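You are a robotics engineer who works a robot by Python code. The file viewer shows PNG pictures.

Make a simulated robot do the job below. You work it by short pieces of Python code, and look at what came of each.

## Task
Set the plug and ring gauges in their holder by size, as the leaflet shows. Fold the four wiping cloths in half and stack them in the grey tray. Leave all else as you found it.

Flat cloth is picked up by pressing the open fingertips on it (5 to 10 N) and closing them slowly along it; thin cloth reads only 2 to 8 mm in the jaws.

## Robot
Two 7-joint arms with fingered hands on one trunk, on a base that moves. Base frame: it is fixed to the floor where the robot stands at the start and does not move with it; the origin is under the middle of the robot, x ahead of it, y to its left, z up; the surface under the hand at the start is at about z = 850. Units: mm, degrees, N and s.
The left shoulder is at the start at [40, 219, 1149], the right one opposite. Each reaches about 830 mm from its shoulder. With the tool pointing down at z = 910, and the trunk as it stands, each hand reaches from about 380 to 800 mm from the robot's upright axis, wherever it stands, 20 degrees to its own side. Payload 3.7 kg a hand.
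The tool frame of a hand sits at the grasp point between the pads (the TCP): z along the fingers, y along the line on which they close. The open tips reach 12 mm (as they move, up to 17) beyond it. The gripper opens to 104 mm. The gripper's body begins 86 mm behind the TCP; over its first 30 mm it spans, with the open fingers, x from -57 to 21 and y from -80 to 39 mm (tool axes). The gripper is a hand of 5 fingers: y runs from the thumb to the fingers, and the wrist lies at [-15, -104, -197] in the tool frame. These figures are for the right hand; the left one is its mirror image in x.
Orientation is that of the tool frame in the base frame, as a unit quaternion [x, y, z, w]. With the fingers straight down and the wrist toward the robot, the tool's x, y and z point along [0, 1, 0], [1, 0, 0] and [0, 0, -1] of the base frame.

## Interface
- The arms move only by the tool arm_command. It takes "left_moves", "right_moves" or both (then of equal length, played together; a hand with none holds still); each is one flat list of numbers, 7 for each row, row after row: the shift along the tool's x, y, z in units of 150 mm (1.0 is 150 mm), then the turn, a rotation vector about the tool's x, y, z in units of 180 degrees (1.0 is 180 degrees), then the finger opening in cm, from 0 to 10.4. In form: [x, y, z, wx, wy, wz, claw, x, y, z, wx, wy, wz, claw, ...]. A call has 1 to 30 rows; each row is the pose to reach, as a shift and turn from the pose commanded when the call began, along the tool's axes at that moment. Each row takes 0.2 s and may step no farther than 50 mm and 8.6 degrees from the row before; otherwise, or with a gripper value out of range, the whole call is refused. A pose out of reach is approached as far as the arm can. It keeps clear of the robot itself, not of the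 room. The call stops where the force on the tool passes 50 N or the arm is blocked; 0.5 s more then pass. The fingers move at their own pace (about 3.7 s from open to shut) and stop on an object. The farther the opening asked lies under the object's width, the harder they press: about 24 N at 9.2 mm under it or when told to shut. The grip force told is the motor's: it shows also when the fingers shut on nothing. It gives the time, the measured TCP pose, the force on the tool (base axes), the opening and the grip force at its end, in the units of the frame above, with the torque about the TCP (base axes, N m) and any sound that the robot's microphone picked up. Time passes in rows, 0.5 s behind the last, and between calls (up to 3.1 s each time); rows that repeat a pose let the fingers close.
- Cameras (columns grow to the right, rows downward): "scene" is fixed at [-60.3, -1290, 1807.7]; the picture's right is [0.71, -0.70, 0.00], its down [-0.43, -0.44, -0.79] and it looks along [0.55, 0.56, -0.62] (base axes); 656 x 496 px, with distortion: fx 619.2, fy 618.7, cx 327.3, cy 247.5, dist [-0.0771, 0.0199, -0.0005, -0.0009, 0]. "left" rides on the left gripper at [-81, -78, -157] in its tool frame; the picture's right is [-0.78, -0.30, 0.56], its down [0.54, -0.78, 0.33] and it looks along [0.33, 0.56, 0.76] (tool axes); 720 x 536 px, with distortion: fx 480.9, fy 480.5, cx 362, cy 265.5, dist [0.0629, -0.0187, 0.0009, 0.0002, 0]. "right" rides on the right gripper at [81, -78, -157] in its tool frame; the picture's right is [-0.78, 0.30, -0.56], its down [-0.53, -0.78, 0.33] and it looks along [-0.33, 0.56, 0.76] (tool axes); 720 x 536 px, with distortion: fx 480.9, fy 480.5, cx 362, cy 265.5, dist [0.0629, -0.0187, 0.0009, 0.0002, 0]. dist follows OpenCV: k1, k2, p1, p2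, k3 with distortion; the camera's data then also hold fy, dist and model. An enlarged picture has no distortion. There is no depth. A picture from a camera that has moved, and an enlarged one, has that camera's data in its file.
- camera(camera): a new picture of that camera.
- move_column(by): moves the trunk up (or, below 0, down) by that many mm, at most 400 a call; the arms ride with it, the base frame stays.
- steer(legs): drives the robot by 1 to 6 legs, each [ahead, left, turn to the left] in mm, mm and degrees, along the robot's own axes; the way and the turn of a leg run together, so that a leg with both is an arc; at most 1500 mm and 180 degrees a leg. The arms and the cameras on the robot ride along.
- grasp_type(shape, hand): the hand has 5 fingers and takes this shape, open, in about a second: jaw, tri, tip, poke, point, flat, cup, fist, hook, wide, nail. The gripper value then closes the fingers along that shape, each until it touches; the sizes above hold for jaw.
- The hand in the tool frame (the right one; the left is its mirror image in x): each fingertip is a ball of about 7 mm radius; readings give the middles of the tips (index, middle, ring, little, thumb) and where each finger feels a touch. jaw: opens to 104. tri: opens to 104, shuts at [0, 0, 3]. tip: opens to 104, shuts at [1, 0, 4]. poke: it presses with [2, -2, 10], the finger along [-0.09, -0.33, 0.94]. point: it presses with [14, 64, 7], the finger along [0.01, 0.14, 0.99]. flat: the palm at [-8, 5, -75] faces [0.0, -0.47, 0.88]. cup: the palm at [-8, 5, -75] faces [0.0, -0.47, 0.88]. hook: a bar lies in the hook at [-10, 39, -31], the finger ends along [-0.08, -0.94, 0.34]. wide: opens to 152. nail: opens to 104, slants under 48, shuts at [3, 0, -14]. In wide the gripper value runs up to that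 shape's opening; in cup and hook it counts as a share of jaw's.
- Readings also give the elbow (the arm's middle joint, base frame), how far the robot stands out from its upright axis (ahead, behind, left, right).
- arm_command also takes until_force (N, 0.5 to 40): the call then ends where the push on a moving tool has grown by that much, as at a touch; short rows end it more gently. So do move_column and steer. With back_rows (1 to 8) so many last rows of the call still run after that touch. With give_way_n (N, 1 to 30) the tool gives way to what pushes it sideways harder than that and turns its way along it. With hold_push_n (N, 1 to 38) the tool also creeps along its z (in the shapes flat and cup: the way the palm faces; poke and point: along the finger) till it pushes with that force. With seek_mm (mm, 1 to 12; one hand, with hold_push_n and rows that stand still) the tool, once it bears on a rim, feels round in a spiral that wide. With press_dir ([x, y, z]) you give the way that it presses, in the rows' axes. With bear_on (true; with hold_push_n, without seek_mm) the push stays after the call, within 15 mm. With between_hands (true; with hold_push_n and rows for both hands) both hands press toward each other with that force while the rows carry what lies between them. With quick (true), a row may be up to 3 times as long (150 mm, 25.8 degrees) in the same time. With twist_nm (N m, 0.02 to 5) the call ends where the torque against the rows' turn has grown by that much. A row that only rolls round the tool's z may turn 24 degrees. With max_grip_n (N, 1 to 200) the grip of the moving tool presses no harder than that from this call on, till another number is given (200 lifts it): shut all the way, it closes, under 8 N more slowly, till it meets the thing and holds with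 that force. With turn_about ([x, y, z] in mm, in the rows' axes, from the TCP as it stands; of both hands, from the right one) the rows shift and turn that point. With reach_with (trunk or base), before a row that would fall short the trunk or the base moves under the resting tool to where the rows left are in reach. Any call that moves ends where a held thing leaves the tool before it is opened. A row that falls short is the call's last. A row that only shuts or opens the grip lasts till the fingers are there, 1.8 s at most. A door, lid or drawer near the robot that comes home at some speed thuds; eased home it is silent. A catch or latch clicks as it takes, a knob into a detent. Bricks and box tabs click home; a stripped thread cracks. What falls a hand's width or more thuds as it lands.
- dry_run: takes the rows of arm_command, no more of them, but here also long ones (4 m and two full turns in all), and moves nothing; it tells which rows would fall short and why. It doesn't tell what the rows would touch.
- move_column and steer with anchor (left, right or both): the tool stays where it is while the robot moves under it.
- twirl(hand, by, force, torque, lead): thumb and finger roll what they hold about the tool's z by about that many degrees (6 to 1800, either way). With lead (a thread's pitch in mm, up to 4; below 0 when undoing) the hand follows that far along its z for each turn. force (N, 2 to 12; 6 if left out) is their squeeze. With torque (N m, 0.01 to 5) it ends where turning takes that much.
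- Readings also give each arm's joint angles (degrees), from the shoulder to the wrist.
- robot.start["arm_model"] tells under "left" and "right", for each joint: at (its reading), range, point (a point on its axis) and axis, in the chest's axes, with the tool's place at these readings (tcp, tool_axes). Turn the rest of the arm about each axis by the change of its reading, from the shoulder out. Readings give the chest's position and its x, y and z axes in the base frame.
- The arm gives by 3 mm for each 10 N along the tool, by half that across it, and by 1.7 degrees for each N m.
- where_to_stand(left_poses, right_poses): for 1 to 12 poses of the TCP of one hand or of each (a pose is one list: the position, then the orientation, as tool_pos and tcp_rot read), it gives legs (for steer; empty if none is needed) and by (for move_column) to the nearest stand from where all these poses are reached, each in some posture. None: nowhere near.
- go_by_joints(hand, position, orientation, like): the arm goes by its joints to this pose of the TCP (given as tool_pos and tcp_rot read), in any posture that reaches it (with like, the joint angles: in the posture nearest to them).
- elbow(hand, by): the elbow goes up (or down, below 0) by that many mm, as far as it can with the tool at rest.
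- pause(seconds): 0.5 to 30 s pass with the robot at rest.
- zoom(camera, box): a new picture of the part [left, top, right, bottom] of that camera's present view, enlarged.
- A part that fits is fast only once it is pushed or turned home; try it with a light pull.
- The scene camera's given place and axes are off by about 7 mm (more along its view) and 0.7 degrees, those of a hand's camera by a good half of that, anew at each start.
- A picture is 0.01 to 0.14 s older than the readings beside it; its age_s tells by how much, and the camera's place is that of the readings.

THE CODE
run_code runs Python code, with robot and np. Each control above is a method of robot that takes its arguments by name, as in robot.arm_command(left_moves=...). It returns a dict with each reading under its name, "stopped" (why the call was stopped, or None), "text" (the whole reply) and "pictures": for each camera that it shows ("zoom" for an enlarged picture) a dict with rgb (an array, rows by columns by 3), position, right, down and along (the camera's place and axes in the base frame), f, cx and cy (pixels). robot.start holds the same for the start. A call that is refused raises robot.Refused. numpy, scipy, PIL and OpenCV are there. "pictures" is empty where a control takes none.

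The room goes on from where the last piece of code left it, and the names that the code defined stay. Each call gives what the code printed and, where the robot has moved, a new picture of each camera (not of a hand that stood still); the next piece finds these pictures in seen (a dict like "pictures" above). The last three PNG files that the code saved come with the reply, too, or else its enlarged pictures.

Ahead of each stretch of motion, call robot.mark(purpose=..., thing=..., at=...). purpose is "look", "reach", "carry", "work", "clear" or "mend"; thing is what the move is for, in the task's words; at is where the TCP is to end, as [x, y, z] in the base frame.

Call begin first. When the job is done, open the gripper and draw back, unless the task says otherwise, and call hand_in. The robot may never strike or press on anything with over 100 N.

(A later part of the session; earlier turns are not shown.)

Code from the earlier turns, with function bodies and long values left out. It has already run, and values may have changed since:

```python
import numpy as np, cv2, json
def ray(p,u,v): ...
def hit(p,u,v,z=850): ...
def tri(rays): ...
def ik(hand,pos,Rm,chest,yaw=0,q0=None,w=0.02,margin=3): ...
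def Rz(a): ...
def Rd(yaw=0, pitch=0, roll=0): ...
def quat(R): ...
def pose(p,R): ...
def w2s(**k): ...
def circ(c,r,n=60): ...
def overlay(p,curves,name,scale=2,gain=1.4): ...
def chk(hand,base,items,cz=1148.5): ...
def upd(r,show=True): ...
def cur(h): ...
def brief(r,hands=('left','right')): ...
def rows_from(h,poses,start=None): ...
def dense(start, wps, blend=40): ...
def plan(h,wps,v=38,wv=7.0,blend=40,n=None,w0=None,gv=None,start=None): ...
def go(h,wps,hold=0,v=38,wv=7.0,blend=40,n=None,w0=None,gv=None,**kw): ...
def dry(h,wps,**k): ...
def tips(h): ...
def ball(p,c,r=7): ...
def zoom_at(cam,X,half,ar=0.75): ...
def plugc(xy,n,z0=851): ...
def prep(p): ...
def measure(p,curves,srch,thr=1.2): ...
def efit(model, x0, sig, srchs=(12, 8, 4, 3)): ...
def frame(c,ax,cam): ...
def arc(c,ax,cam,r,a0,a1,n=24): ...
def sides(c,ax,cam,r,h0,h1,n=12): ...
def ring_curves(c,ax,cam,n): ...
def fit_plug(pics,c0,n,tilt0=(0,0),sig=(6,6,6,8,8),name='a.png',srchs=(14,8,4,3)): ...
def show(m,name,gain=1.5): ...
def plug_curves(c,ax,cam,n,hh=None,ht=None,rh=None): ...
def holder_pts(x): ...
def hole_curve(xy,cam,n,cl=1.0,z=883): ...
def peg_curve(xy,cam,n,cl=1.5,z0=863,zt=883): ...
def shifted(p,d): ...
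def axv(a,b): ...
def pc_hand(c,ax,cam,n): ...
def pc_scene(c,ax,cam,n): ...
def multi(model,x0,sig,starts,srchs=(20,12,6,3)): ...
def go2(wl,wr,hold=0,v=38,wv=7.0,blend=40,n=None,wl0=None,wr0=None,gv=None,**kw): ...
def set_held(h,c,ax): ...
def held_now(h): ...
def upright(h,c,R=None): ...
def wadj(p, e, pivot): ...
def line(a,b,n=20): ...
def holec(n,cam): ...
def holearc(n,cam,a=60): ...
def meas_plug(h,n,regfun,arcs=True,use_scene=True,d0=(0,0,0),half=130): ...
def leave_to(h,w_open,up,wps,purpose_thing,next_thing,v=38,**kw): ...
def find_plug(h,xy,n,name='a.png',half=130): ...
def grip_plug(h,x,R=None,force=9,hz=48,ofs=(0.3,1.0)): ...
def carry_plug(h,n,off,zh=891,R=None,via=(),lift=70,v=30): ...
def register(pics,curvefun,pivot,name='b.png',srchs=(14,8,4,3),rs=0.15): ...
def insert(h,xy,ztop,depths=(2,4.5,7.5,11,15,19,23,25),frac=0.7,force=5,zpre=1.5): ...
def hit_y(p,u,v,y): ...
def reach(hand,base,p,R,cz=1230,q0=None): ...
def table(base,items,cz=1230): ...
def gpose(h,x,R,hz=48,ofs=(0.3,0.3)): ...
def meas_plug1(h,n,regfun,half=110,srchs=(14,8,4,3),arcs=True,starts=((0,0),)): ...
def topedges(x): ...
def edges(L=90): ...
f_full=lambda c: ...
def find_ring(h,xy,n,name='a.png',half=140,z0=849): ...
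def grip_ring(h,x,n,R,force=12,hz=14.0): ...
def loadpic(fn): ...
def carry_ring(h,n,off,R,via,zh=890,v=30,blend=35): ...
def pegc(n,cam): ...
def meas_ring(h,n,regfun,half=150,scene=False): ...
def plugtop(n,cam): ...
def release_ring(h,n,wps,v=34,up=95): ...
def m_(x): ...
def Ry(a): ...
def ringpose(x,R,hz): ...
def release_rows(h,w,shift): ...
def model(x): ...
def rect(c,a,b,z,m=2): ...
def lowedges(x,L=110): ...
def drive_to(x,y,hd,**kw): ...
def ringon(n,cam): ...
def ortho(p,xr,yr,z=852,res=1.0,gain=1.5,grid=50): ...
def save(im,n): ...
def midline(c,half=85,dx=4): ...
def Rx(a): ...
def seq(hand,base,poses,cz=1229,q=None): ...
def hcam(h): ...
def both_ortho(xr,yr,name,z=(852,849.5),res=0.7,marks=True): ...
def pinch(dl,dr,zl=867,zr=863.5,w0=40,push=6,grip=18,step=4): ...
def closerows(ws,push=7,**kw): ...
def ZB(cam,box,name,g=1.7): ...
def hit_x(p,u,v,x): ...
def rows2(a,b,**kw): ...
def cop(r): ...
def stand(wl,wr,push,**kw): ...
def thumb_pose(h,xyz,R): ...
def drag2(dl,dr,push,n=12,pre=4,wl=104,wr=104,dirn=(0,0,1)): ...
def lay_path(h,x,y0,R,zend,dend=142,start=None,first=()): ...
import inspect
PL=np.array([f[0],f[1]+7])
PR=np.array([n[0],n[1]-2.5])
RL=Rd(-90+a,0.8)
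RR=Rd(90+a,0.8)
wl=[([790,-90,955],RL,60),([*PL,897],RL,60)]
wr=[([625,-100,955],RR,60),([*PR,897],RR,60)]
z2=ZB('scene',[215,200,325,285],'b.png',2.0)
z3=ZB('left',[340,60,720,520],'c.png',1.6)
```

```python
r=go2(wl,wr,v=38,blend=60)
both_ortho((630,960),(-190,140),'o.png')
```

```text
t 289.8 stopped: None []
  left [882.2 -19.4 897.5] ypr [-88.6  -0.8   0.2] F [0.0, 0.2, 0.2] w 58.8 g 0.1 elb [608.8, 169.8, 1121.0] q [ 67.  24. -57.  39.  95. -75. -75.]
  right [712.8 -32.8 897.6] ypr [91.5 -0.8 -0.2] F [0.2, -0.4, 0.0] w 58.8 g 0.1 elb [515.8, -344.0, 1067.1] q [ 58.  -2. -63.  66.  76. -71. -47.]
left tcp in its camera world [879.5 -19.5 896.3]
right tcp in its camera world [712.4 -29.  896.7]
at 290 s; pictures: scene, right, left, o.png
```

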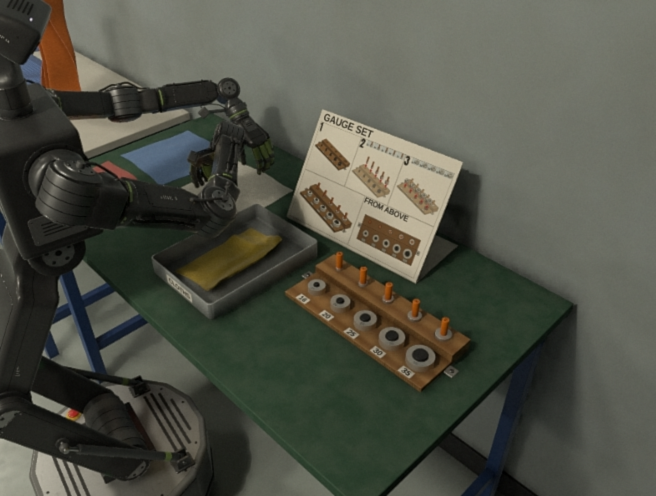

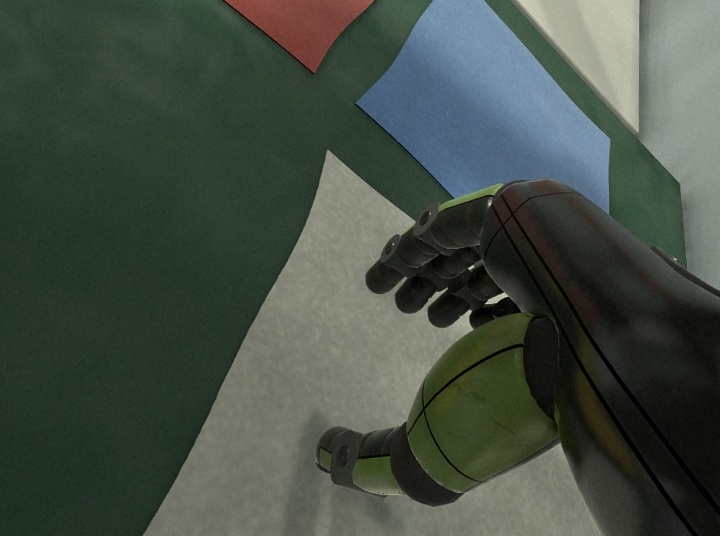

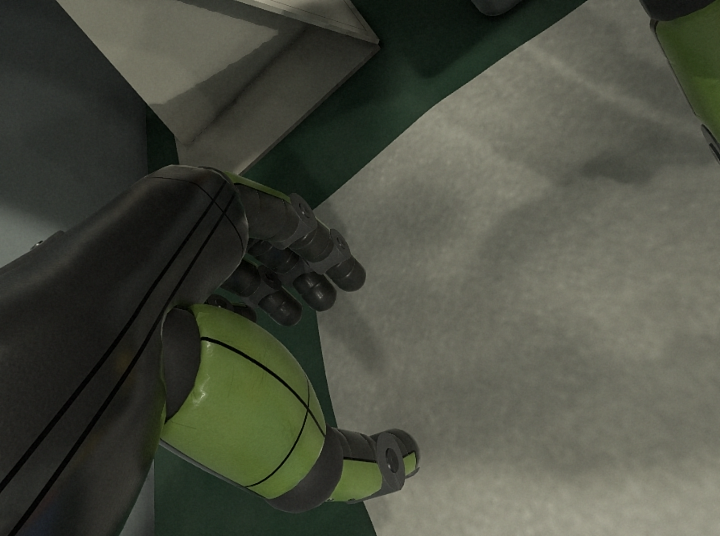

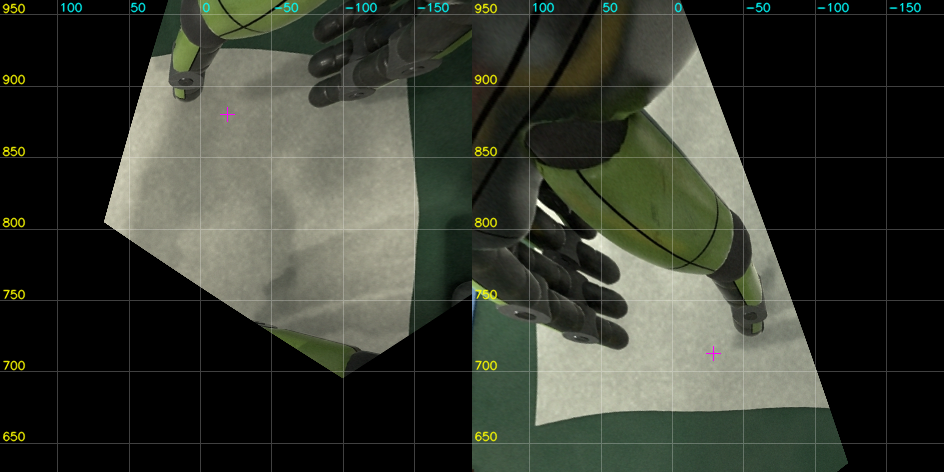

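```python
robot.mark(purpose='reach',thing='white wiping cloth',at=[float(PL[0]),float(PL[1]),866])
r=go2([([*PL,866],RL,60)],[([*(PR+[0,-0.5]),865.5],RR,60)],v=14)
robot.mark(purpose='work',thing='white wiping cloth',at=[float(PL[0]),float(PL[1]),862])
ws=[60]*5+list(range(56,0,-4))+[0,0,0]
r=stand(ws,ws,6,max_grip_n=200)
print(r['text'])
```

```text
t 291.4 stopped: None []
  left [883.5 -20.3 865.3] ypr [-88.7  -0.9  -0. ] F [-0.2, -0.1, 0.0] w 58.8 g 0.1 elb [610.0, 150.9, 1114.1] q [ 66.  20. -57.  31.  95. -73. -81.]
  right [712.8 -33.5 865.2] ypr [91.1 -0.7 -0. ] F [0.3, -0.2, -0.1] w 58.8 g 0.1 elb [519.1, -349.1, 1072.0] q [ 59.  -1. -71.  62.  82. -64. -49.]
t 294.3 stopped: stopped in row 8 (right hand): the held thing left the tool; the commanded pose is now the measured one []
  left [885.3 -19.8 862.3] ypr [-88.6  -0.7  -0. ] F [-0.4, 1.1, 1.8] w 42.6 g 6.3 elb [610.9, 143.9, 1114.9] q [ 66.  19. -56.  29.  95. -73. -82.]
  right [713.7 -34.3 863.1] ypr [91.  -0.3  0.1] F [-0.4, -1.0, 1.3] w 47.6 g 0.0 elb [520.0, -347.1, 1072.0] q [ 59.  -1. -71.  62.  82. -64. -49.]
time: 294.3
left_tool_pos: [885.3, -19.8, 862.3]
left_tcp_rot: [1.0, 0.012, 0.0, 0.006]
left_ft_force: [-0.4, 1.1, 1.8]
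left_mean force: [-0.58, 0.66, 4.69]
left_moment: [0.02, -0.05, 0.05]
left_width: 42.6
left_grasp_force: 6.3
left_shape: jaw
left_fingertips: [[-5.7, 28.2, 4.0], [10.8, 30.0, 4.1], [26.8, 27.3, 0.4], [42.1, 29.2, -11.3], [-2.3, -26.3, 3.3]]
left_joint angles: [66.1, 18.8, -56.4, 28.6, 95.1, -73.2, -82.3]
left_elbow: [610.9, 143.9, 1114.9]
right_tool_pos: [713.7, -34.3, 863.1]
right_tcp_rot: [-0.009, 1.0, 0.003, -0.001]
right_ft_force: [-0.4, -1.0, 1.3]
right_mean force: [0.35, -1.69, 5.41]
right_moment: [0.0, 0.04, -0.03]
right_width: 47.6
right_grasp_force: 0.0
right_shape: jaw
right_fingertips: [[5.7, 31.2, 4.1], [-10.7, 30.4, 4.6], [-27.9, 31.0, -0.3], [-41.7, 32.6, -12.0], [0.3, -33.2, 3.2]]
right_joint angles: [59.1, -1.1, -71.4, 61.8, 81.5, -64.1, -49.4]
right_elbow: [520.0, -347.1, 1072.0]
left joints allow a turn about the tool's z of: [0.0, -170.0]
right joints allow a turn about the tool's z of: [120.0, -30.0]
trunk travel left (down, up): [-466.0, 5.0]
robot x, y, heading: [243.1, -102.2, -9.6]
stands out: [680.0, 290.0, 380.0, 280.0]
chest position: [245.3, -102.0, 1228.4]
chest axes: [[0.9861, -0.1664, -0.0033], [0.1664, 0.9861, -0.0017], [0.0035, 0.0011, 1.0]]
stopped in row 8 (right hand): the held thing left the tool; the commanded pose is now the measured one
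at 294 s; pictures: scene, right, left
```

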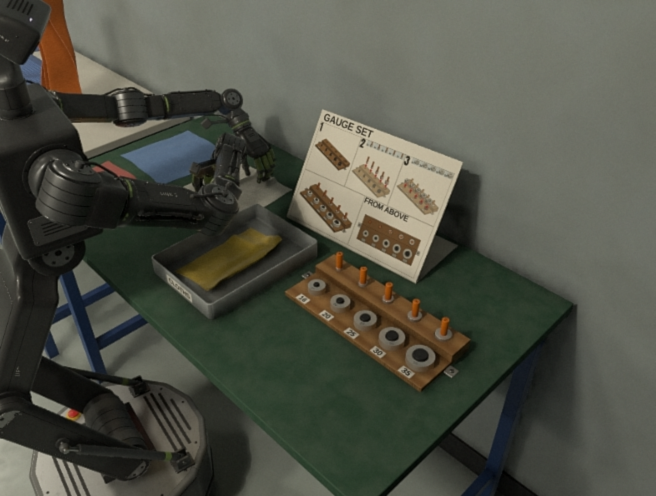

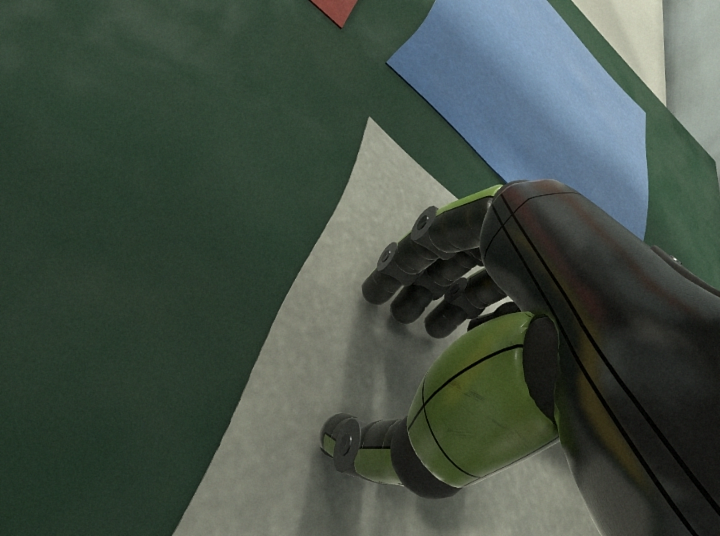

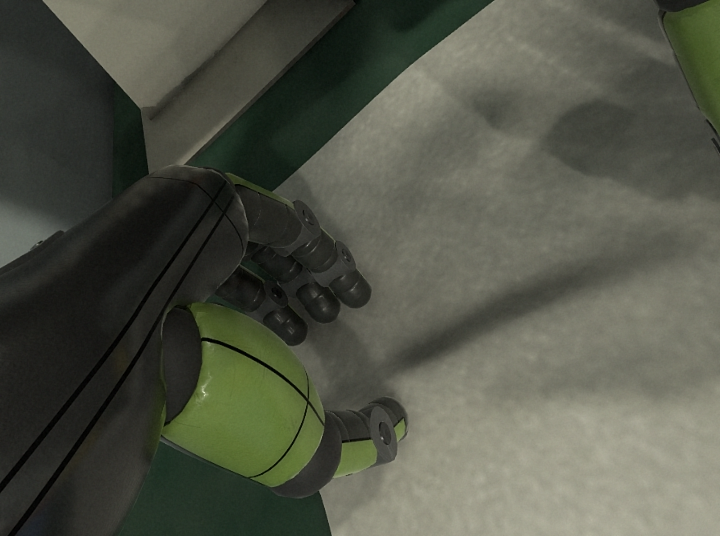

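```python
wr_=[47,47,47]+list(range(44,0,-4))+[0,0,0]
wl_=[42,42,42,42]+list(range(40,0,-4))+[0,0,0]
r=stand(wl_,wr_,6,max_grip_n=200)
print(r.get('left_mean force'),r.get('right_mean force'),r.get('left_touch'),r.get('right_touch'))
print(r['left_fingertips'],r['right_fingertips'])
both_ortho((630,960),(-190,140),'o.png')
```

```text
t 297.3 stopped: stopped in row 5 (left hand): the held thing left the tool; the commanded pose is now the measured one []
  left [885.8 -21.2 862.4] ypr [-88.7  -0.7   0.1] F [-0.4, -2.0, 2.8] w 40.6 g 0.0 elb [611.9, 143.0, 1116.0] q [ 66.  19. -56.  28.  95. -73. -83.]
  right [713.8 -34.1 862.6] ypr [91.  -0.6  0.1] F [0.3, 0.9, 1.8] w 30.8 g 3.0 elb [519.0, -347.0, 1071.0] q [ 59.  -1. -71.  62.  82. -64. -50.]
[-0.66, -1.61, 5.95] [-0.26, -1.69, 5.22] None None
[[-6.8, 26.6, 3.7], [11.1, 27.2, 3.8], [28.1, 26.7, -0.1], [43.7, 29.7, -12.0], [-0.1, -28.8, 2.3]] [[6.0, 20.5, 2.7], [-10.4, 22.5, 4.5], [-27.7, 18.6, -0.7], [-43.2, 19.8, -11.8], [0.2, -18.5, 1.5]]
left tcp in its camera world [883.1 -21.3 861.2]
right tcp in its camera world [713.4 -30.3 861.6]
at 297 s; pictures: scene, right, o.png
```

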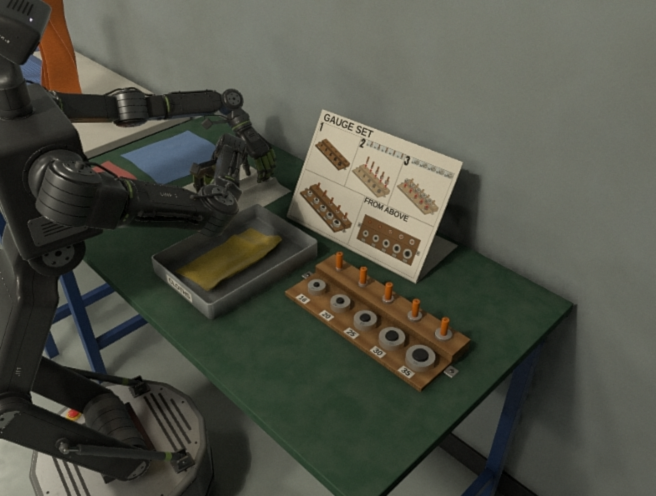

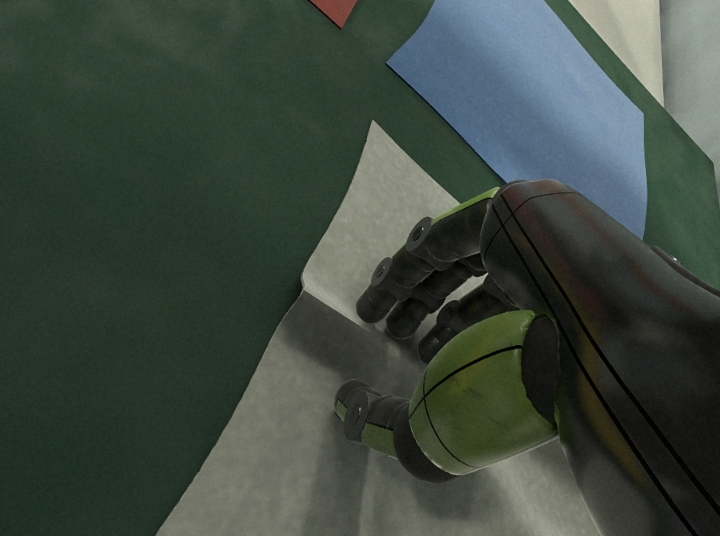

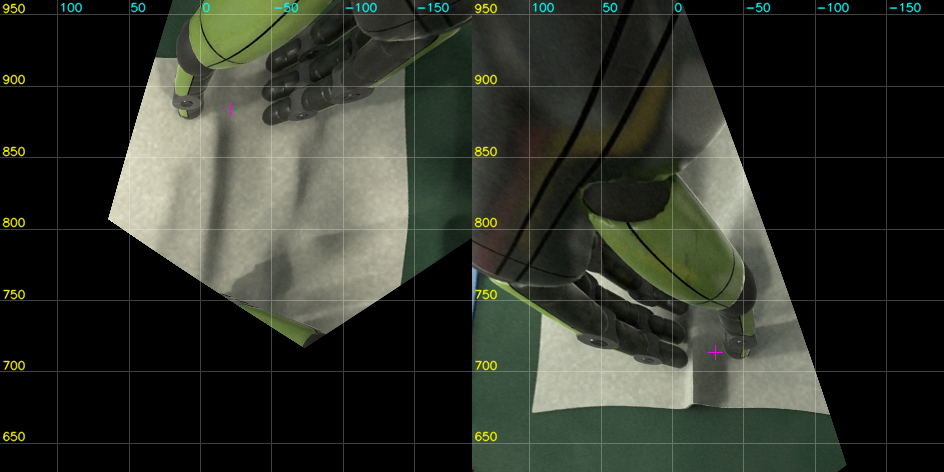

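```python
wl_=[40,37,33,29,25,21,17,13,9,4,0,0,0]
wr_=[30,30,27,24,21,18,15,12,8,4,0,0,0]
r=stand(wl_,wr_,6,max_grip_n=200)
print(r.get('left_mean force'),r.get('right_mean force'),r.get('left_touch'),r.get('right_touch'))
print(r['left_fingertips'],r['right_fingertips'])
both_ortho((630,960),(-190,140),'o.png')
```

```text
t 302.2 stopped: None []
  left [885.5 -20.2 861.3] ypr [-88.5  -0.9   0.1] F [-0.5, -0.7, 6.4] w 7.0 g 24.3 elb [611.9, 141.0, 1116.2] q [ 66.  18. -56.  27.  95. -73. -83.]
  right [714.2 -32.5 862. ] ypr [91.  -0.8 -0. ] F [1.0, 2.5, 6.0] w 7.8 g 24.0 elb [519.1, -344.8, 1070.2] q [ 59.  -2. -71.  61.  82. -64. -50.]
[-0.59, -1.05, 5.62] [0.47, 1.09, 5.65] None None
[[-7.4, 11.1, 2.7], [12.1, 9.0, 3.6], [27.3, 6.0, -0.2], [42.7, 8.1, -11.9], [-2.0, -1.3, 0.2]] [[6.4, 11.4, 3.6], [-11.0, 10.8, 2.8], [-27.7, 8.3, 0.0], [-43.4, 8.3, -12.3], [1.7, -2.2, 0.4]]
left tcp in its camera world [882.8 -20.3 860.1]
right tcp in its camera world [713.8 -28.7 861.1]
at 302 s; pictures: scene, right, left, o.png
```

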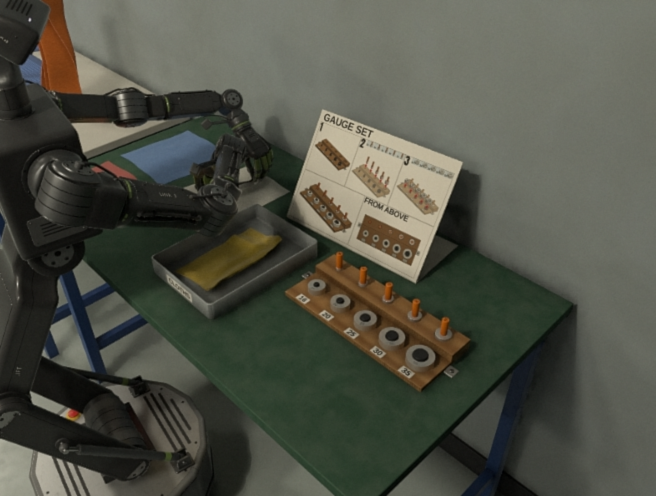

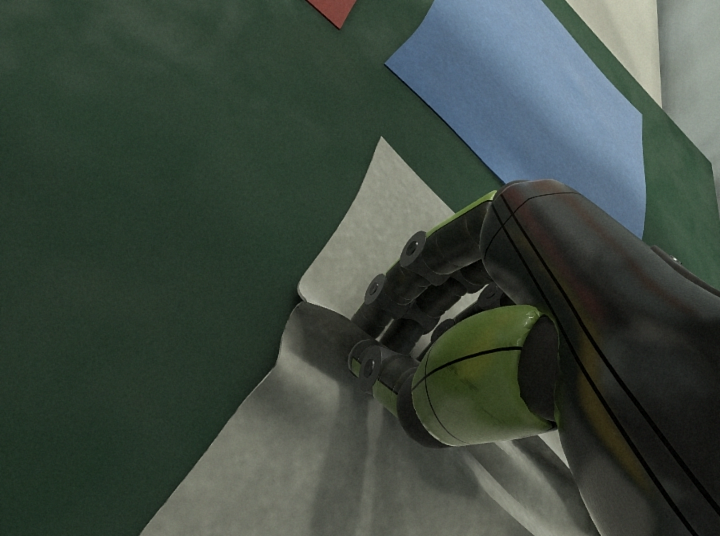

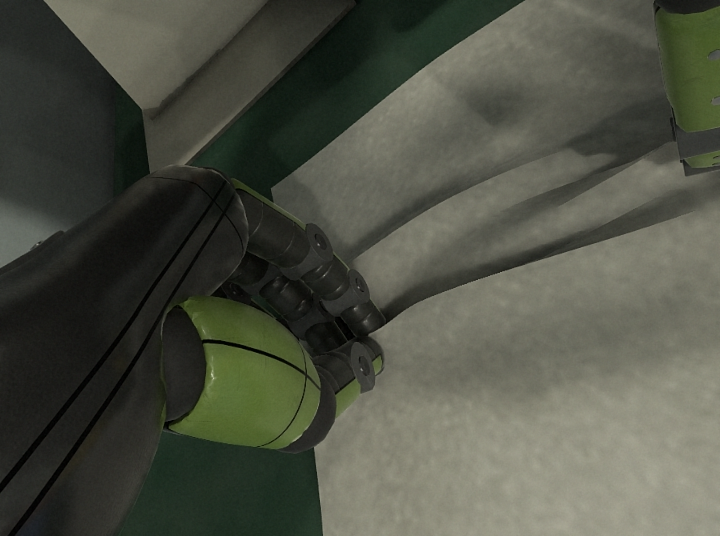

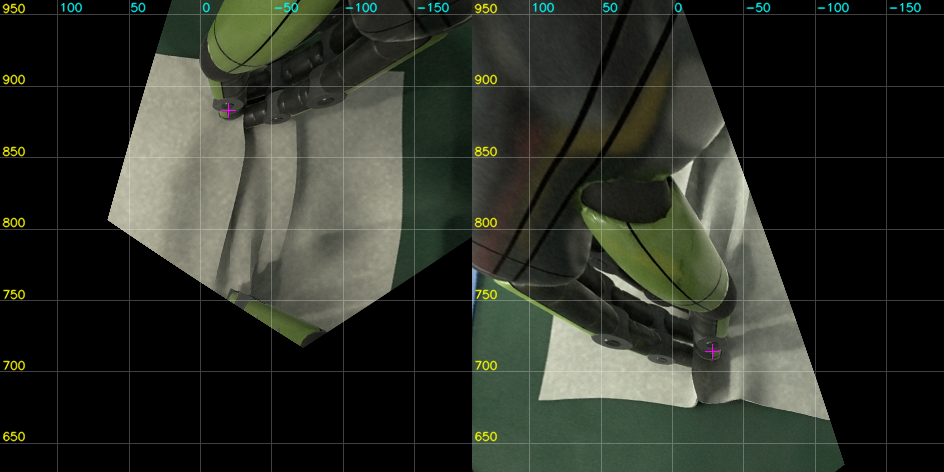

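```python
pl,_=cur('left');pr,_=cur('right')
robot.mark(purpose='work',thing='white wiping cloth',at=[float(pl[0]),float(pl[1]),1034])
zs=[865,870,878,888,900,914,930,947,965,983,1000,1015,1027,1034]
a=[(np.array([pl[0]-1.5*min(1,i/4),pl[1],z]),RL,0) for i,z in enumerate(zs)]
b=[(np.array([pr[0]+1.5*min(1,i/4),pr[1],z]),RR,0) for i,z in enumerate(zs)]
r=rows2(a,b)
print(r['left_fingertips'],r['right_fingertips'])
z2=ZB('scene',[165,110,325,230],'b.png',1.8)
```

```text
t 305.7 stopped: None []
  left [ 883.4  -20.8 1030.7] ypr [-88.7  -0.7  -0.2] F [-0.4, -0.1, -0.5] w 2.0 g 23.6 elb [621.0, 183.9, 1177.0] q [ 77.  27. -56.  47.  96. -85. -63.]
  right [ 716.4  -33.  1030.4] ypr [91.  -0.5  0.1] F [0.5, -0.3, -0.4] w 6.7 g 24.0 elb [549.8, -357.9, 1148.1] q [ 74.  -0. -64.  71.  87. -77. -36.]
[[-11.7, 10.5, 4.4], [11.4, 5.8, 1.8], [26.9, 4.6, 0.4], [43.0, 5.3, -12.4], [-2.8, 1.8, -0.7]] [[6.1, 12.1, 2.9], [-12.3, 11.8, 2.2], [-27.4, 6.6, 0.0], [-43.4, 8.3, -12.3], [1.7, -2.2, 0.4]]
at 306 s; pictures: scene, right, left, b.png
```

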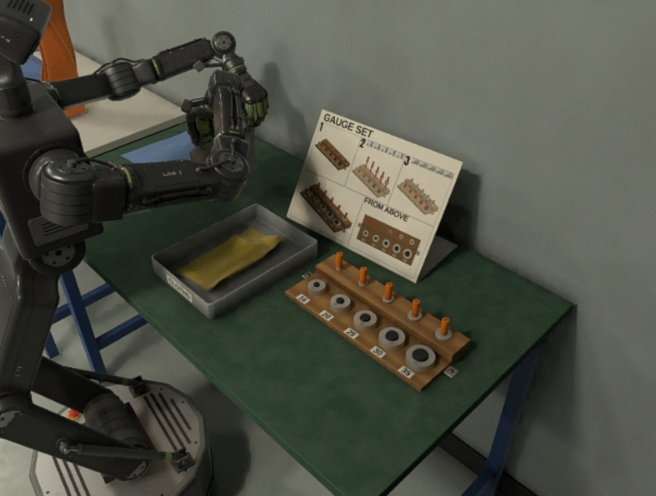

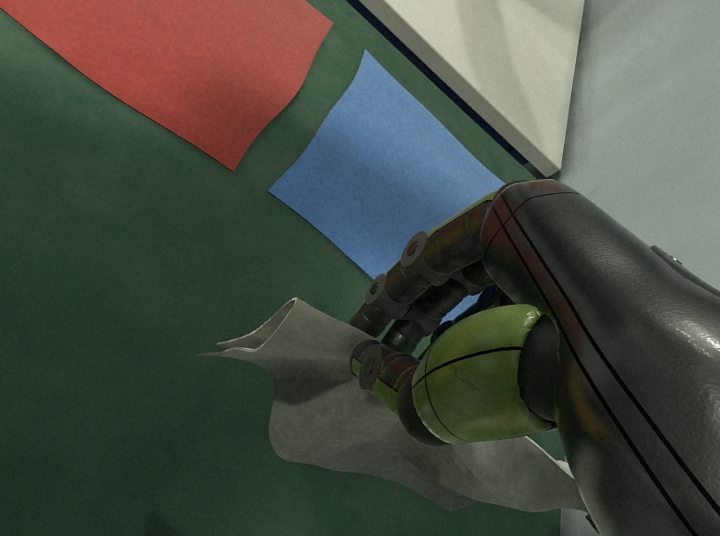

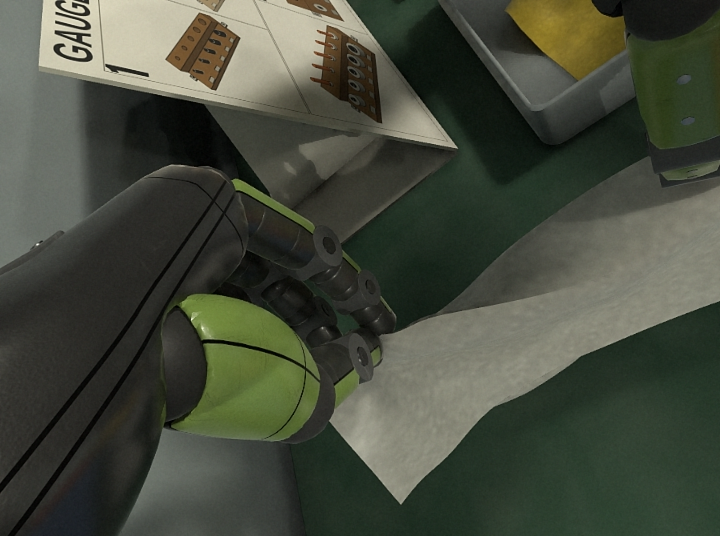

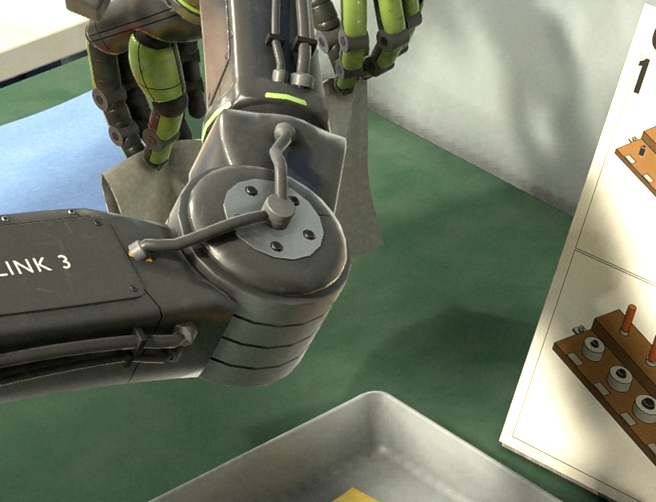

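```python
z1=ZB('right',[170,270,400,480],'a.png',2.0)
z3=ZB('left',[300,140,720,520],'c.png',1.8)
z2=ZB('scene',[215,120,275,190],'b.png',2.2)
```

```text
at 307 s; pictures: a.png, c.png, b.png
```

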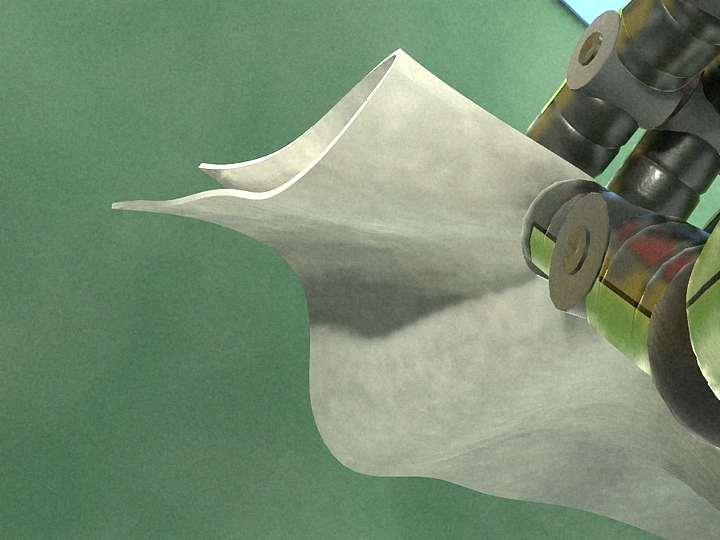

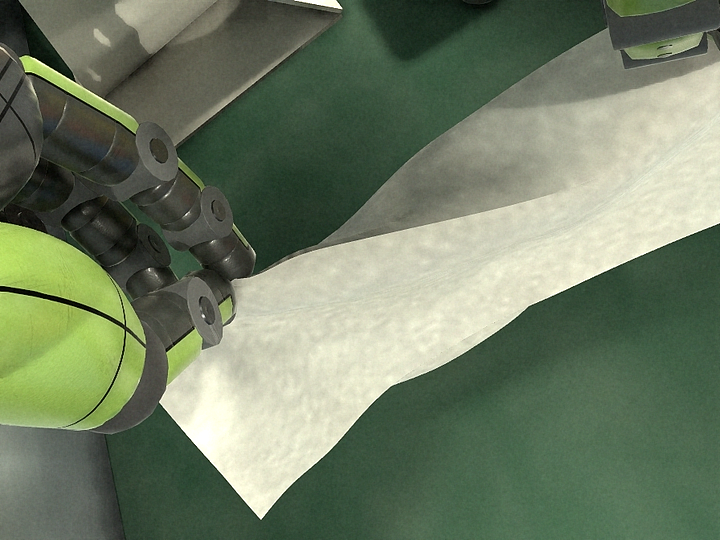

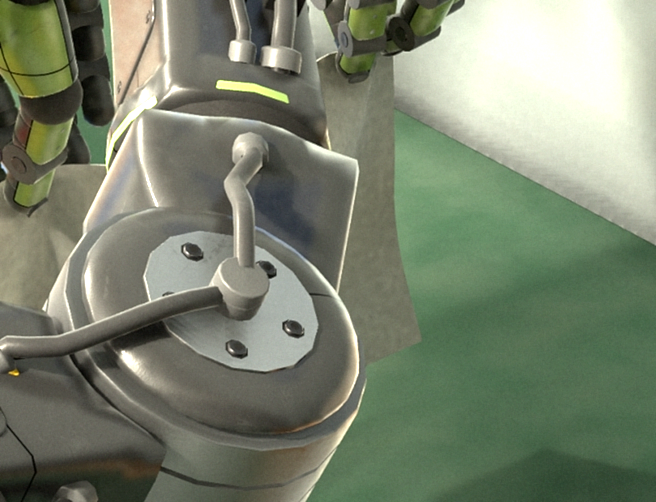

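```python
def atplane(p,u,v,ax,val):
    o,d=ray(p,u,v); return o+d*(val-o[ax])/d[ax]
print('scene far top',[atplane(z2,395,57,1,y).round(0) for y in (-28,)])
print('scene far corner(-y layer)',[atplane(z2,421,343,1,y).round(0) for y in (-15,-28,-40,-55)])
print('left cam far corner(+y layer)',[atplane(z3,261,518,2,z).round(0) for z in (890,910,930,950)])
print('near top',[atplane(z1,398,52,2,z).round(0) for z in (1025,1035,1045)])
print('near corner -y',[atplane(z1,113,205,2,z).round(0) for z in (890,910,930,950)])
print('near corner +y',[atplane(z1,200,166,2,z).round(0) for z in (890,910,930,950)])
```

```text
scene far top [array([ 898.,  -28., 1017.])]
scene far corner(-y layer) [array([909., -15., 877.]), array([899., -28., 886.]), array([890., -40., 895.]), array([878., -55., 906.])]
left cam far corner(+y layer) [array([959.,  12., 890.]), array([948.,  15., 910.]), array([937.,  18., 930.]), array([926.,  22., 950.])]
near top [array([ 678.,  -19., 1025.]), array([ 675.,  -25., 1035.]), array([ 672.,  -31., 1045.])]
near corner -y [array([671., -17., 890.]), array([668., -24., 910.]), array([665., -30., 930.]), array([663., -37., 950.])]
near corner +y [array([684.,   1., 890.]), array([680.,  -6., 910.]), array([677., -14., 930.]), array([673., -22., 950.])]
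at 307 s; pictures: none, as the robot has not moved
```

```python
z4=ZB('right',[380,400,640,536],'a.png',2.2)
pr_=hcam('right');pl_=hcam('left')
print(tri([ray(pr_,455,511),ray(z2,421,343)]))
z5=ZB('left',[420,130,720,380],'c.png',2.0)
z6=ZB('scene',[165,130,265,205],'b.png',2.2)
```

```text
(array([903. , -22.2, 882.3]), [0.0, 0.0])
at 307 s; pictures: a.png, c.png, b.png
```

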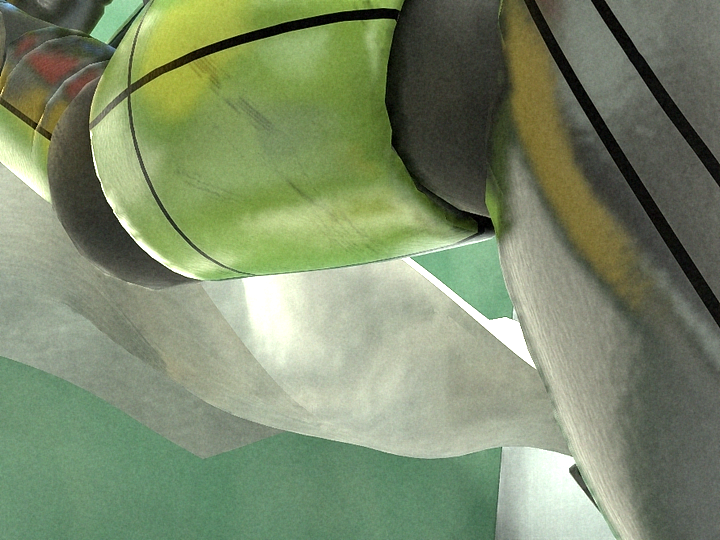

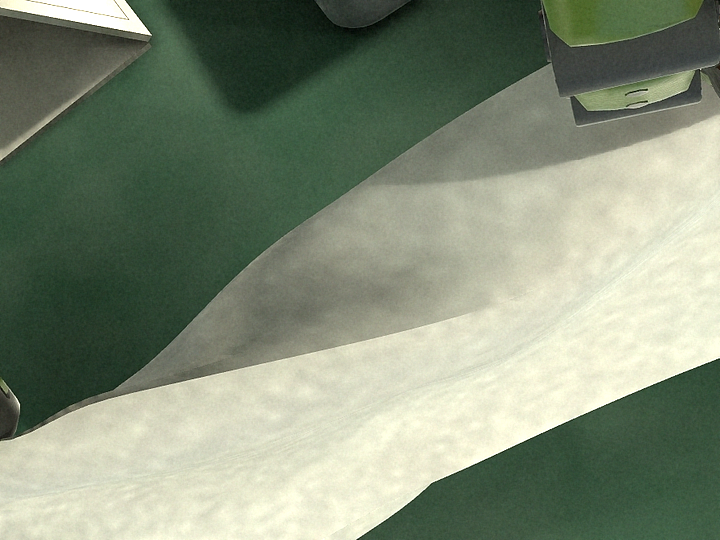

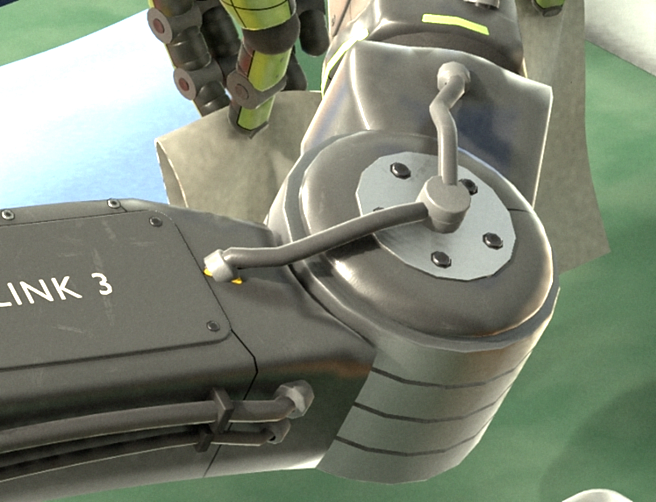

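```python
pl,_=cur('left');pr,_=cur('right')
prof=[(-15,-45,1020),(-30,-70,1008),(-30,-35,984),(-30,5,953),(-30,45,913),(-30,75,884),(-30,100,873)]
wl=[([pl[0]+dx,pl[1]+dy,z],RL,0) for dx,dy,z in prof];wr=[([pr[0]+dx,pr[1]+dy,z],RR,0) for dx,dy,z in prof]
N=max(len(plan('left',wl,16,7,20)),len(plan('right',wr,16,7,20)));print(N)
a=plan('left',wl,16,7,20,N);b=plan('right',wr,16,7,20,N)
print(robot.dry_run(left_moves=rows_from('left',a),right_moves=rows_from('right',b))['text'])
print(np.array([x[0] for x in a]).round(0))
print(tri([ray(z4,497,318),ray(z3,261,518)]))
```

```text
20
every row is in reach
left fingertips at the last pose, as now bent (base frame): [[844.0, 70.0, 870.0], [866.0, 75.0, 872.0], [882.0, 77.0, 874.0], [898.0, 76.0, 886.0], [852.0, 79.0, 875.0]]
right fingertips at the last pose, as now bent (base frame): [[679.0, 79.0, 870.0], [697.0, 79.0, 870.0], [713.0, 75.0, 873.0], [728.0, 77.0, 885.0], [684.0, 65.0, 873.0]]
[[ 881.  -27. 1029.]
 [ 878.  -38. 1027.]
 [ 873.  -53. 1023.]
 [ 867.  -67. 1019.]
 [ 860.  -80. 1013.]
 [ 854.  -80. 1001.]
 [ 853.  -67.  992.]
 [ 853.  -54.  983.]
 [ 853.  -42.  973.]
 [ 853.  -29.  963.]
 [ 853.  -17.  953.]
 [ 853.   -6.  943.]
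 [ 853.    6.  932.]
 [ 853.   17.  920.]
 [ 853.   28.  909.]
 [ 853.   39.  898.]
 [ 853.   51.  888.]
 [ 853.   65.  879.]
 [ 853.   74.  875.]
 [ 853.   79.  873.]]
(array([922.7,  22.8, 954.7]), [0.9, 0.9])
at 307 s; pictures: scene
```

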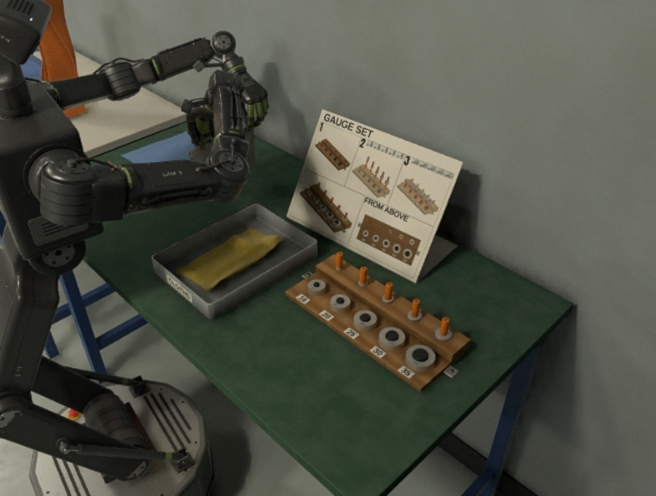

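```python
print('-y hem from right cam')
for (u,v),z in [((197,355),910),((235,358),908),((265,370),906),((272,400),905),((270,440),903),((290,460),902),((330,466),900),((370,475),896),((410,488),890),((455,511),882)]:
    print((u,v),hit(pr_,u,v,z).round(0),hit(pr_,u,v,z+40).round(0))
print('+y hem from left cam')
for (u,v),z in [((401,503),955),((445,460),950),((490,410),945),((535,385),940),((580,355),935),((650,328),928),((719,300),922)]:
    print((u,v),hit(pl_,u,v,z).round(0))
print('-y billow from left cam')
for (u,v) in [(440,315),(480,275),(520,240),(580,200),(645,160)]:
    print((u,v),[hit(pl_,u,v,z).round(0) for z in (900,950,990)])
```

```text
-y hem from right cam
(197, 355) [673. -24. 910.] [667. -37. 950.]
(235, 358) [694. -15. 908.] [685. -29. 948.]
(265, 370) [714. -11. 906.] [702. -26. 946.]
(272, 400) [726. -25. 905.] [713. -37. 945.]
(270, 440) [736. -45. 903.] [721. -54. 943.]
(290, 460) [754. -49. 902.] [736. -58. 942.]
(330, 466) [781. -41. 900.] [760. -51. 940.]
(370, 475) [814. -33. 896.] [789. -44. 936.]
(410, 488) [852. -26. 890.] [822. -38. 930.]
(455, 511) [903. -22. 882.] [867. -34. 922.]
+y hem from left cam
(401, 503) [923.  22. 955.]
(445, 460) [895.  12. 950.]
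(490, 410) [866.  -1. 945.]
(535, 385) [842.  -4. 940.]
(580, 355) [817.  -9. 935.]
(650, 328) [785.  -8. 928.]
(719, 300) [756.  -8. 922.]
-y billow from left cam
(440, 315) [array([883., -80., 900.]), array([868., -56., 950.]), array([856., -37., 990.])]
(480, 275) [array([848., -90., 900.]), array([839., -65., 950.]), array([831., -44., 990.])]
(520, 240) [array([815., -98., 900.]), array([812., -70., 950.]), array([809., -49., 990.])]
(580, 200) [array([ 774., -100.,  900.]), array([778., -72., 950.]), array([781., -50., 990.])]
(645, 160) [array([ 735., -101.,  900.]), array([746., -73., 950.]), array([754., -51., 990.])]
at 307 s; pictures: none, as the robot has not moved
```

```python
print(np.array(robot.start['arm_model']['left']['range']))
RL0=Rd(-90,0.5);RR0=Rd(90,0.5)
prof=[(-60,1058),(-78,1020),(-70,985),(-45,958),(0,938),(50,926),(100,916),(140,904),(175,884),(200,873)]
for base in [(196,-150,0),(190,-130,-3),(185,-110,-6)]:
    print(base)
    seq('left',base,[(str(d),[684,-179+d,z],RL0) for d,z in [(20,1060),(-70,1058),(-70,985),(200,873)]])
    seq('right',base,[(str(d),[517,-191+d,z],RR0) for d,z in [(20,1060),(-70,1058),(-70,985),(200,873)]])
```

```text
[[ -66.  170.]
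 [ -23.  147.]
 [-147.  147.]
 [   2.  144.]
 [-164.  164.]
 [-115.  115.]
 [-172.  172.]]
(196, -150, 0)
   left 20 err 0.0 [ 74.  20. -60.  85.  91. -80. -31.] [ 532.  166. 1153.]
   left -70 err 0.0 [ 76.   7. -63.  75.  87. -76. -28.] [ 548.   92. 1163.]
   left -70 err 0.0 [ 69.   8. -67.  74.  83. -70. -32.] [ 537.   96. 1125.]
   left 200 err 0.0 [ 52.  41. -59.  81.  95. -70. -64.] [ 442.  267. 1083.]
   right 20 err 0.0 [ 65.  35. -56. 127.  88. -79.  -5.] [ 486. -536. 1126.]
   right -70 err 0.0 [ 59.  53. -48. 130.  99. -79. -19.] [ 419. -611. 1137.]
   right -70 err 0.0 [ 49.  55. -53. 129.  89. -71. -26.] [ 394. -616. 1110.]
   right 200 err 0.0 [ 46.   6. -74.  98.  53. -66. -10.] [ 471. -379. 1014.]
(190, -130, -3)
   left 20 err 0.0 [ 73.  21. -60.  85.  90. -79. -29.] [ 541.  172. 1153.]
   left -70 err 0.0 [ 76.   7. -63.  74.  86. -76. -26.] [ 555.   96. 1163.]
   left -70 err 0.0 [ 69.   8. -66.  73.  82. -70. -30.] [ 544.  100. 1125.]
   left 200 err 0.0 [ 51.  43. -59.  83.  95. -69. -61.] [ 450.  282. 1083.]
   right 20 err 0.0 [ 65.  35. -56. 124.  90. -80. -10.] [ 460. -531. 1128.]
   right -70 err 0.0 [ 60.  52. -48. 126. 101. -80. -25.] [ 394. -598. 1137.]
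   right -70 err 0.0 [ 50.  53. -53. 126.  92. -73. -31.] [ 371. -602. 1110.]
   right 200 err 0.0 [ 46.   6. -74.  98.  56. -67. -14.] [ 454. -375. 1016.]
(185, -110, -6)
   left 20 err 0.0 [ 73.  22. -59.  85.  89. -79. -27.] [ 550.  178. 1153.]
   left -70 err 0.0 [ 76.   8. -63.  73.  84. -75. -25.] [ 561.  100. 1164.]
   left -70 err 0.0 [ 69.   9. -66.  73.  81. -69. -29.] [ 551.  104. 1126.]
   left 200 err 0.0 [ 50.  45. -58.  85.  94. -67. -58.] [ 460.  297. 1084.]
   right 20 err 0.0 [ 66.  35. -56. 122.  93. -80. -16.] [ 435. -523. 1129.]
   right -70 err 0.0 [ 60.  50. -49. 122. 102. -82. -30.] [ 372. -583. 1137.]
   right -70 err 0.0 [ 51.  52. -53. 122.  94. -75. -36.] [ 349. -585. 1110.]
   right 200 err 0.0 [ 47.   6. -73.  98.  58. -67. -17.] [ 437. -370. 1017.]
at 307 s; pictures: none, as the robot has not moved
```

```python
robot.mark(purpose='mend',thing='white wiping cloth',at=[684,21,873])
r=drive_to(190,-135,-3)
pl,_=cur('left');pr,_=cur('right');print(np.linalg.norm(pl-pr))
wl=[([720,-90,1062],RL0,0),([684,-179-30,1062],RL0,0),([684,-179-75,1050],RL0,0)]
wr=[([554,-108,1062],RR0,0),([517.5,-191-30,1062],RR0,0),([517.5,-191-75,1050],RR0,0)]
N=max(len(plan('left',wl,24,7,40)),len(plan('right',wr,24,7,40)))
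a=plan('left',wl,24,7,40,N);b=plan('right',wr,24,7,40,N)
print(N,np.round([np.linalg.norm(x[0]-y[0]) for x,y in zip(a,b)],1))
print(robot.dry_run(left_moves=rows_from('left',a),right_moves=rows_from('right',b))['text'])
```

```text
t 308.9 stopped: None []
  left [ 812.8   21.6 1032. ] ypr [-82.   -0.4   0.2] F [0.0, -0.3, 0.2] w 2.0 g 24.5 elb [529.0, 194.8, 1177.0] q [ 77.  27. -56.  48.  95. -85. -63.]
  right [ 648.3  -11.2 1031. ] ypr [97.7 -0.5 -0. ] F [0.3, 0.2, -0.3] w 6.4 g 24.2 elb [523.0, -352.9, 1147.9] q [ 74.  -0. -64.  71.  87. -77. -36.]
base [185.9, -136.7, -2.8] [189.3, -135.2, 1228.7]
167.7411398554332
16 [167.8 167.8 167.9 168.1 168.2 168.3 168.2 168.1 168.  167.9 167.9 167.6
 167.3 167.  167.  166.9]
every row is in reach
left fingertips at the last pose, as now bent (base frame): [[674.0, -264.0, 1045.0], [696.0, -260.0, 1047.0], [712.0, -258.0, 1049.0], [728.0, -259.0, 1061.0], [682.0, -255.0, 1050.0]]
right fingertips at the last pose, as now bent (base frame): [[513.0, -254.0, 1046.0], [531.0, -255.0, 1046.0], [547.0, -259.0, 1049.0], [562.0, -257.0, 1061.0], [518.0, -268.0, 1049.0]]
at 309 s; pictures: scene, right, left
```

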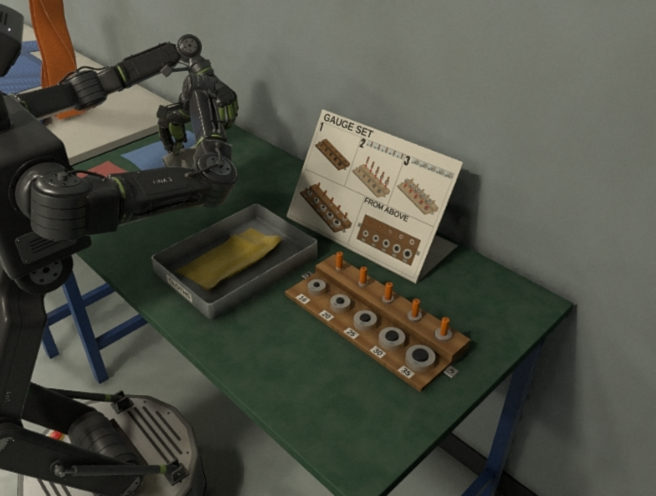

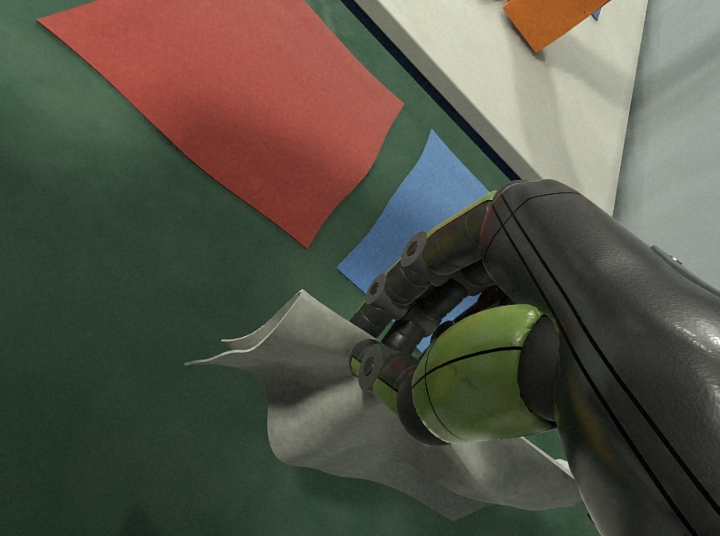

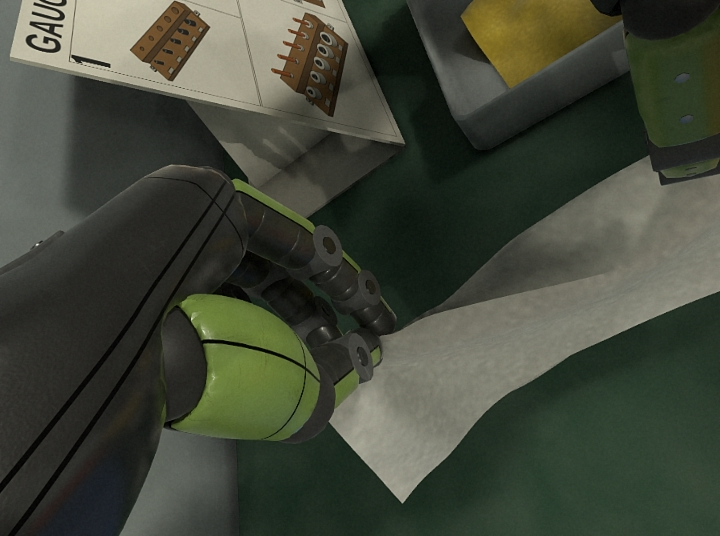

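```python
r=rows2(a,b)
prof=[(-80,1015),(-72,985),(-48,958),(0,938),(50,926),(100,916),(140,904),(175,885),(200,874)]
wl=[([684,-179+d,z],RL0,0) for d,z in prof];wr=[([517.5,-191+d,z],RR0,0) for d,z in prof]
N=max(len(plan('left',wl,16,7,20)),len(plan('right',wr,16,7,20)))
a=plan('left',wl,16,7,20,N);b=plan('right',wr,16,7,20,N)
t=robot.dry_run(left_moves=rows_from('left',a),right_moves=rows_from('right',b))['text'];print(N,t)
if t.startswith('every row'):
    r=rows2(a,b)
    both_ortho((430,790),(-200,110),'o.png')
    z2=ZB('scene',[120,150,280,270],'b.png',1.8)
```

```text
t 314.7 stopped: None []
  left [ 685.  -253.8 1049.6] ypr [-90.1  -0.5   0. ] F [-0.1, 0.4, -0.3] w 2.0 g 24.1 elb [548.0, 90.2, 1158.9] q [ 76.   8. -63.  74.  85. -76. -28.]
  right [ 519.2 -267.3 1049. ] ypr [90.  -0.6  0. ] F [0.3, -0.2, -0.3] w 6.4 g 23.9 elb [390.9, -603.9, 1132.9] q [ 59.  51. -49. 126.  99. -79. -25.]
25 every row is in reach
left fingertips at the last pose, as now bent (base frame): [[673.0, 11.0, 869.0], [695.0, 15.0, 871.0], [711.0, 17.0, 873.0], [727.0, 15.0, 885.0], [682.0, 19.0, 874.0]]
right fingertips at the last pose, as now bent (base frame): [[511.0, 23.0, 871.0], [529.0, 22.0, 871.0], [545.0, 18.0, 874.0], [560.0, 20.0, 886.0], [516.0, 9.0, 874.0]]
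t 320.8 stopped: None []
  left [684.5  20.9 873.3] ypr [-90.1  -0.5  -0.2] F [-0.3, -0.3, 0.1] w 2.0 g 24.4 elb [446.0, 275.0, 1087.1] q [ 52.  43. -59.  82.  96. -69. -62.]
  right [517.   10.7 874.4] ypr [90.  -0.5  0. ] F [0.2, -0.2, 0.0] w 6.4 g 23.6 elb [453.8, -376.1, 1019.9] q [ 48.   5. -74.  96.  56. -66. -13.]
left tcp in its camera world [681.8  20.9 872.1]
right tcp in its camera world [516.7  14.5 873.4]
at 321 s; pictures: scene, right, left, o.png, b.png
```

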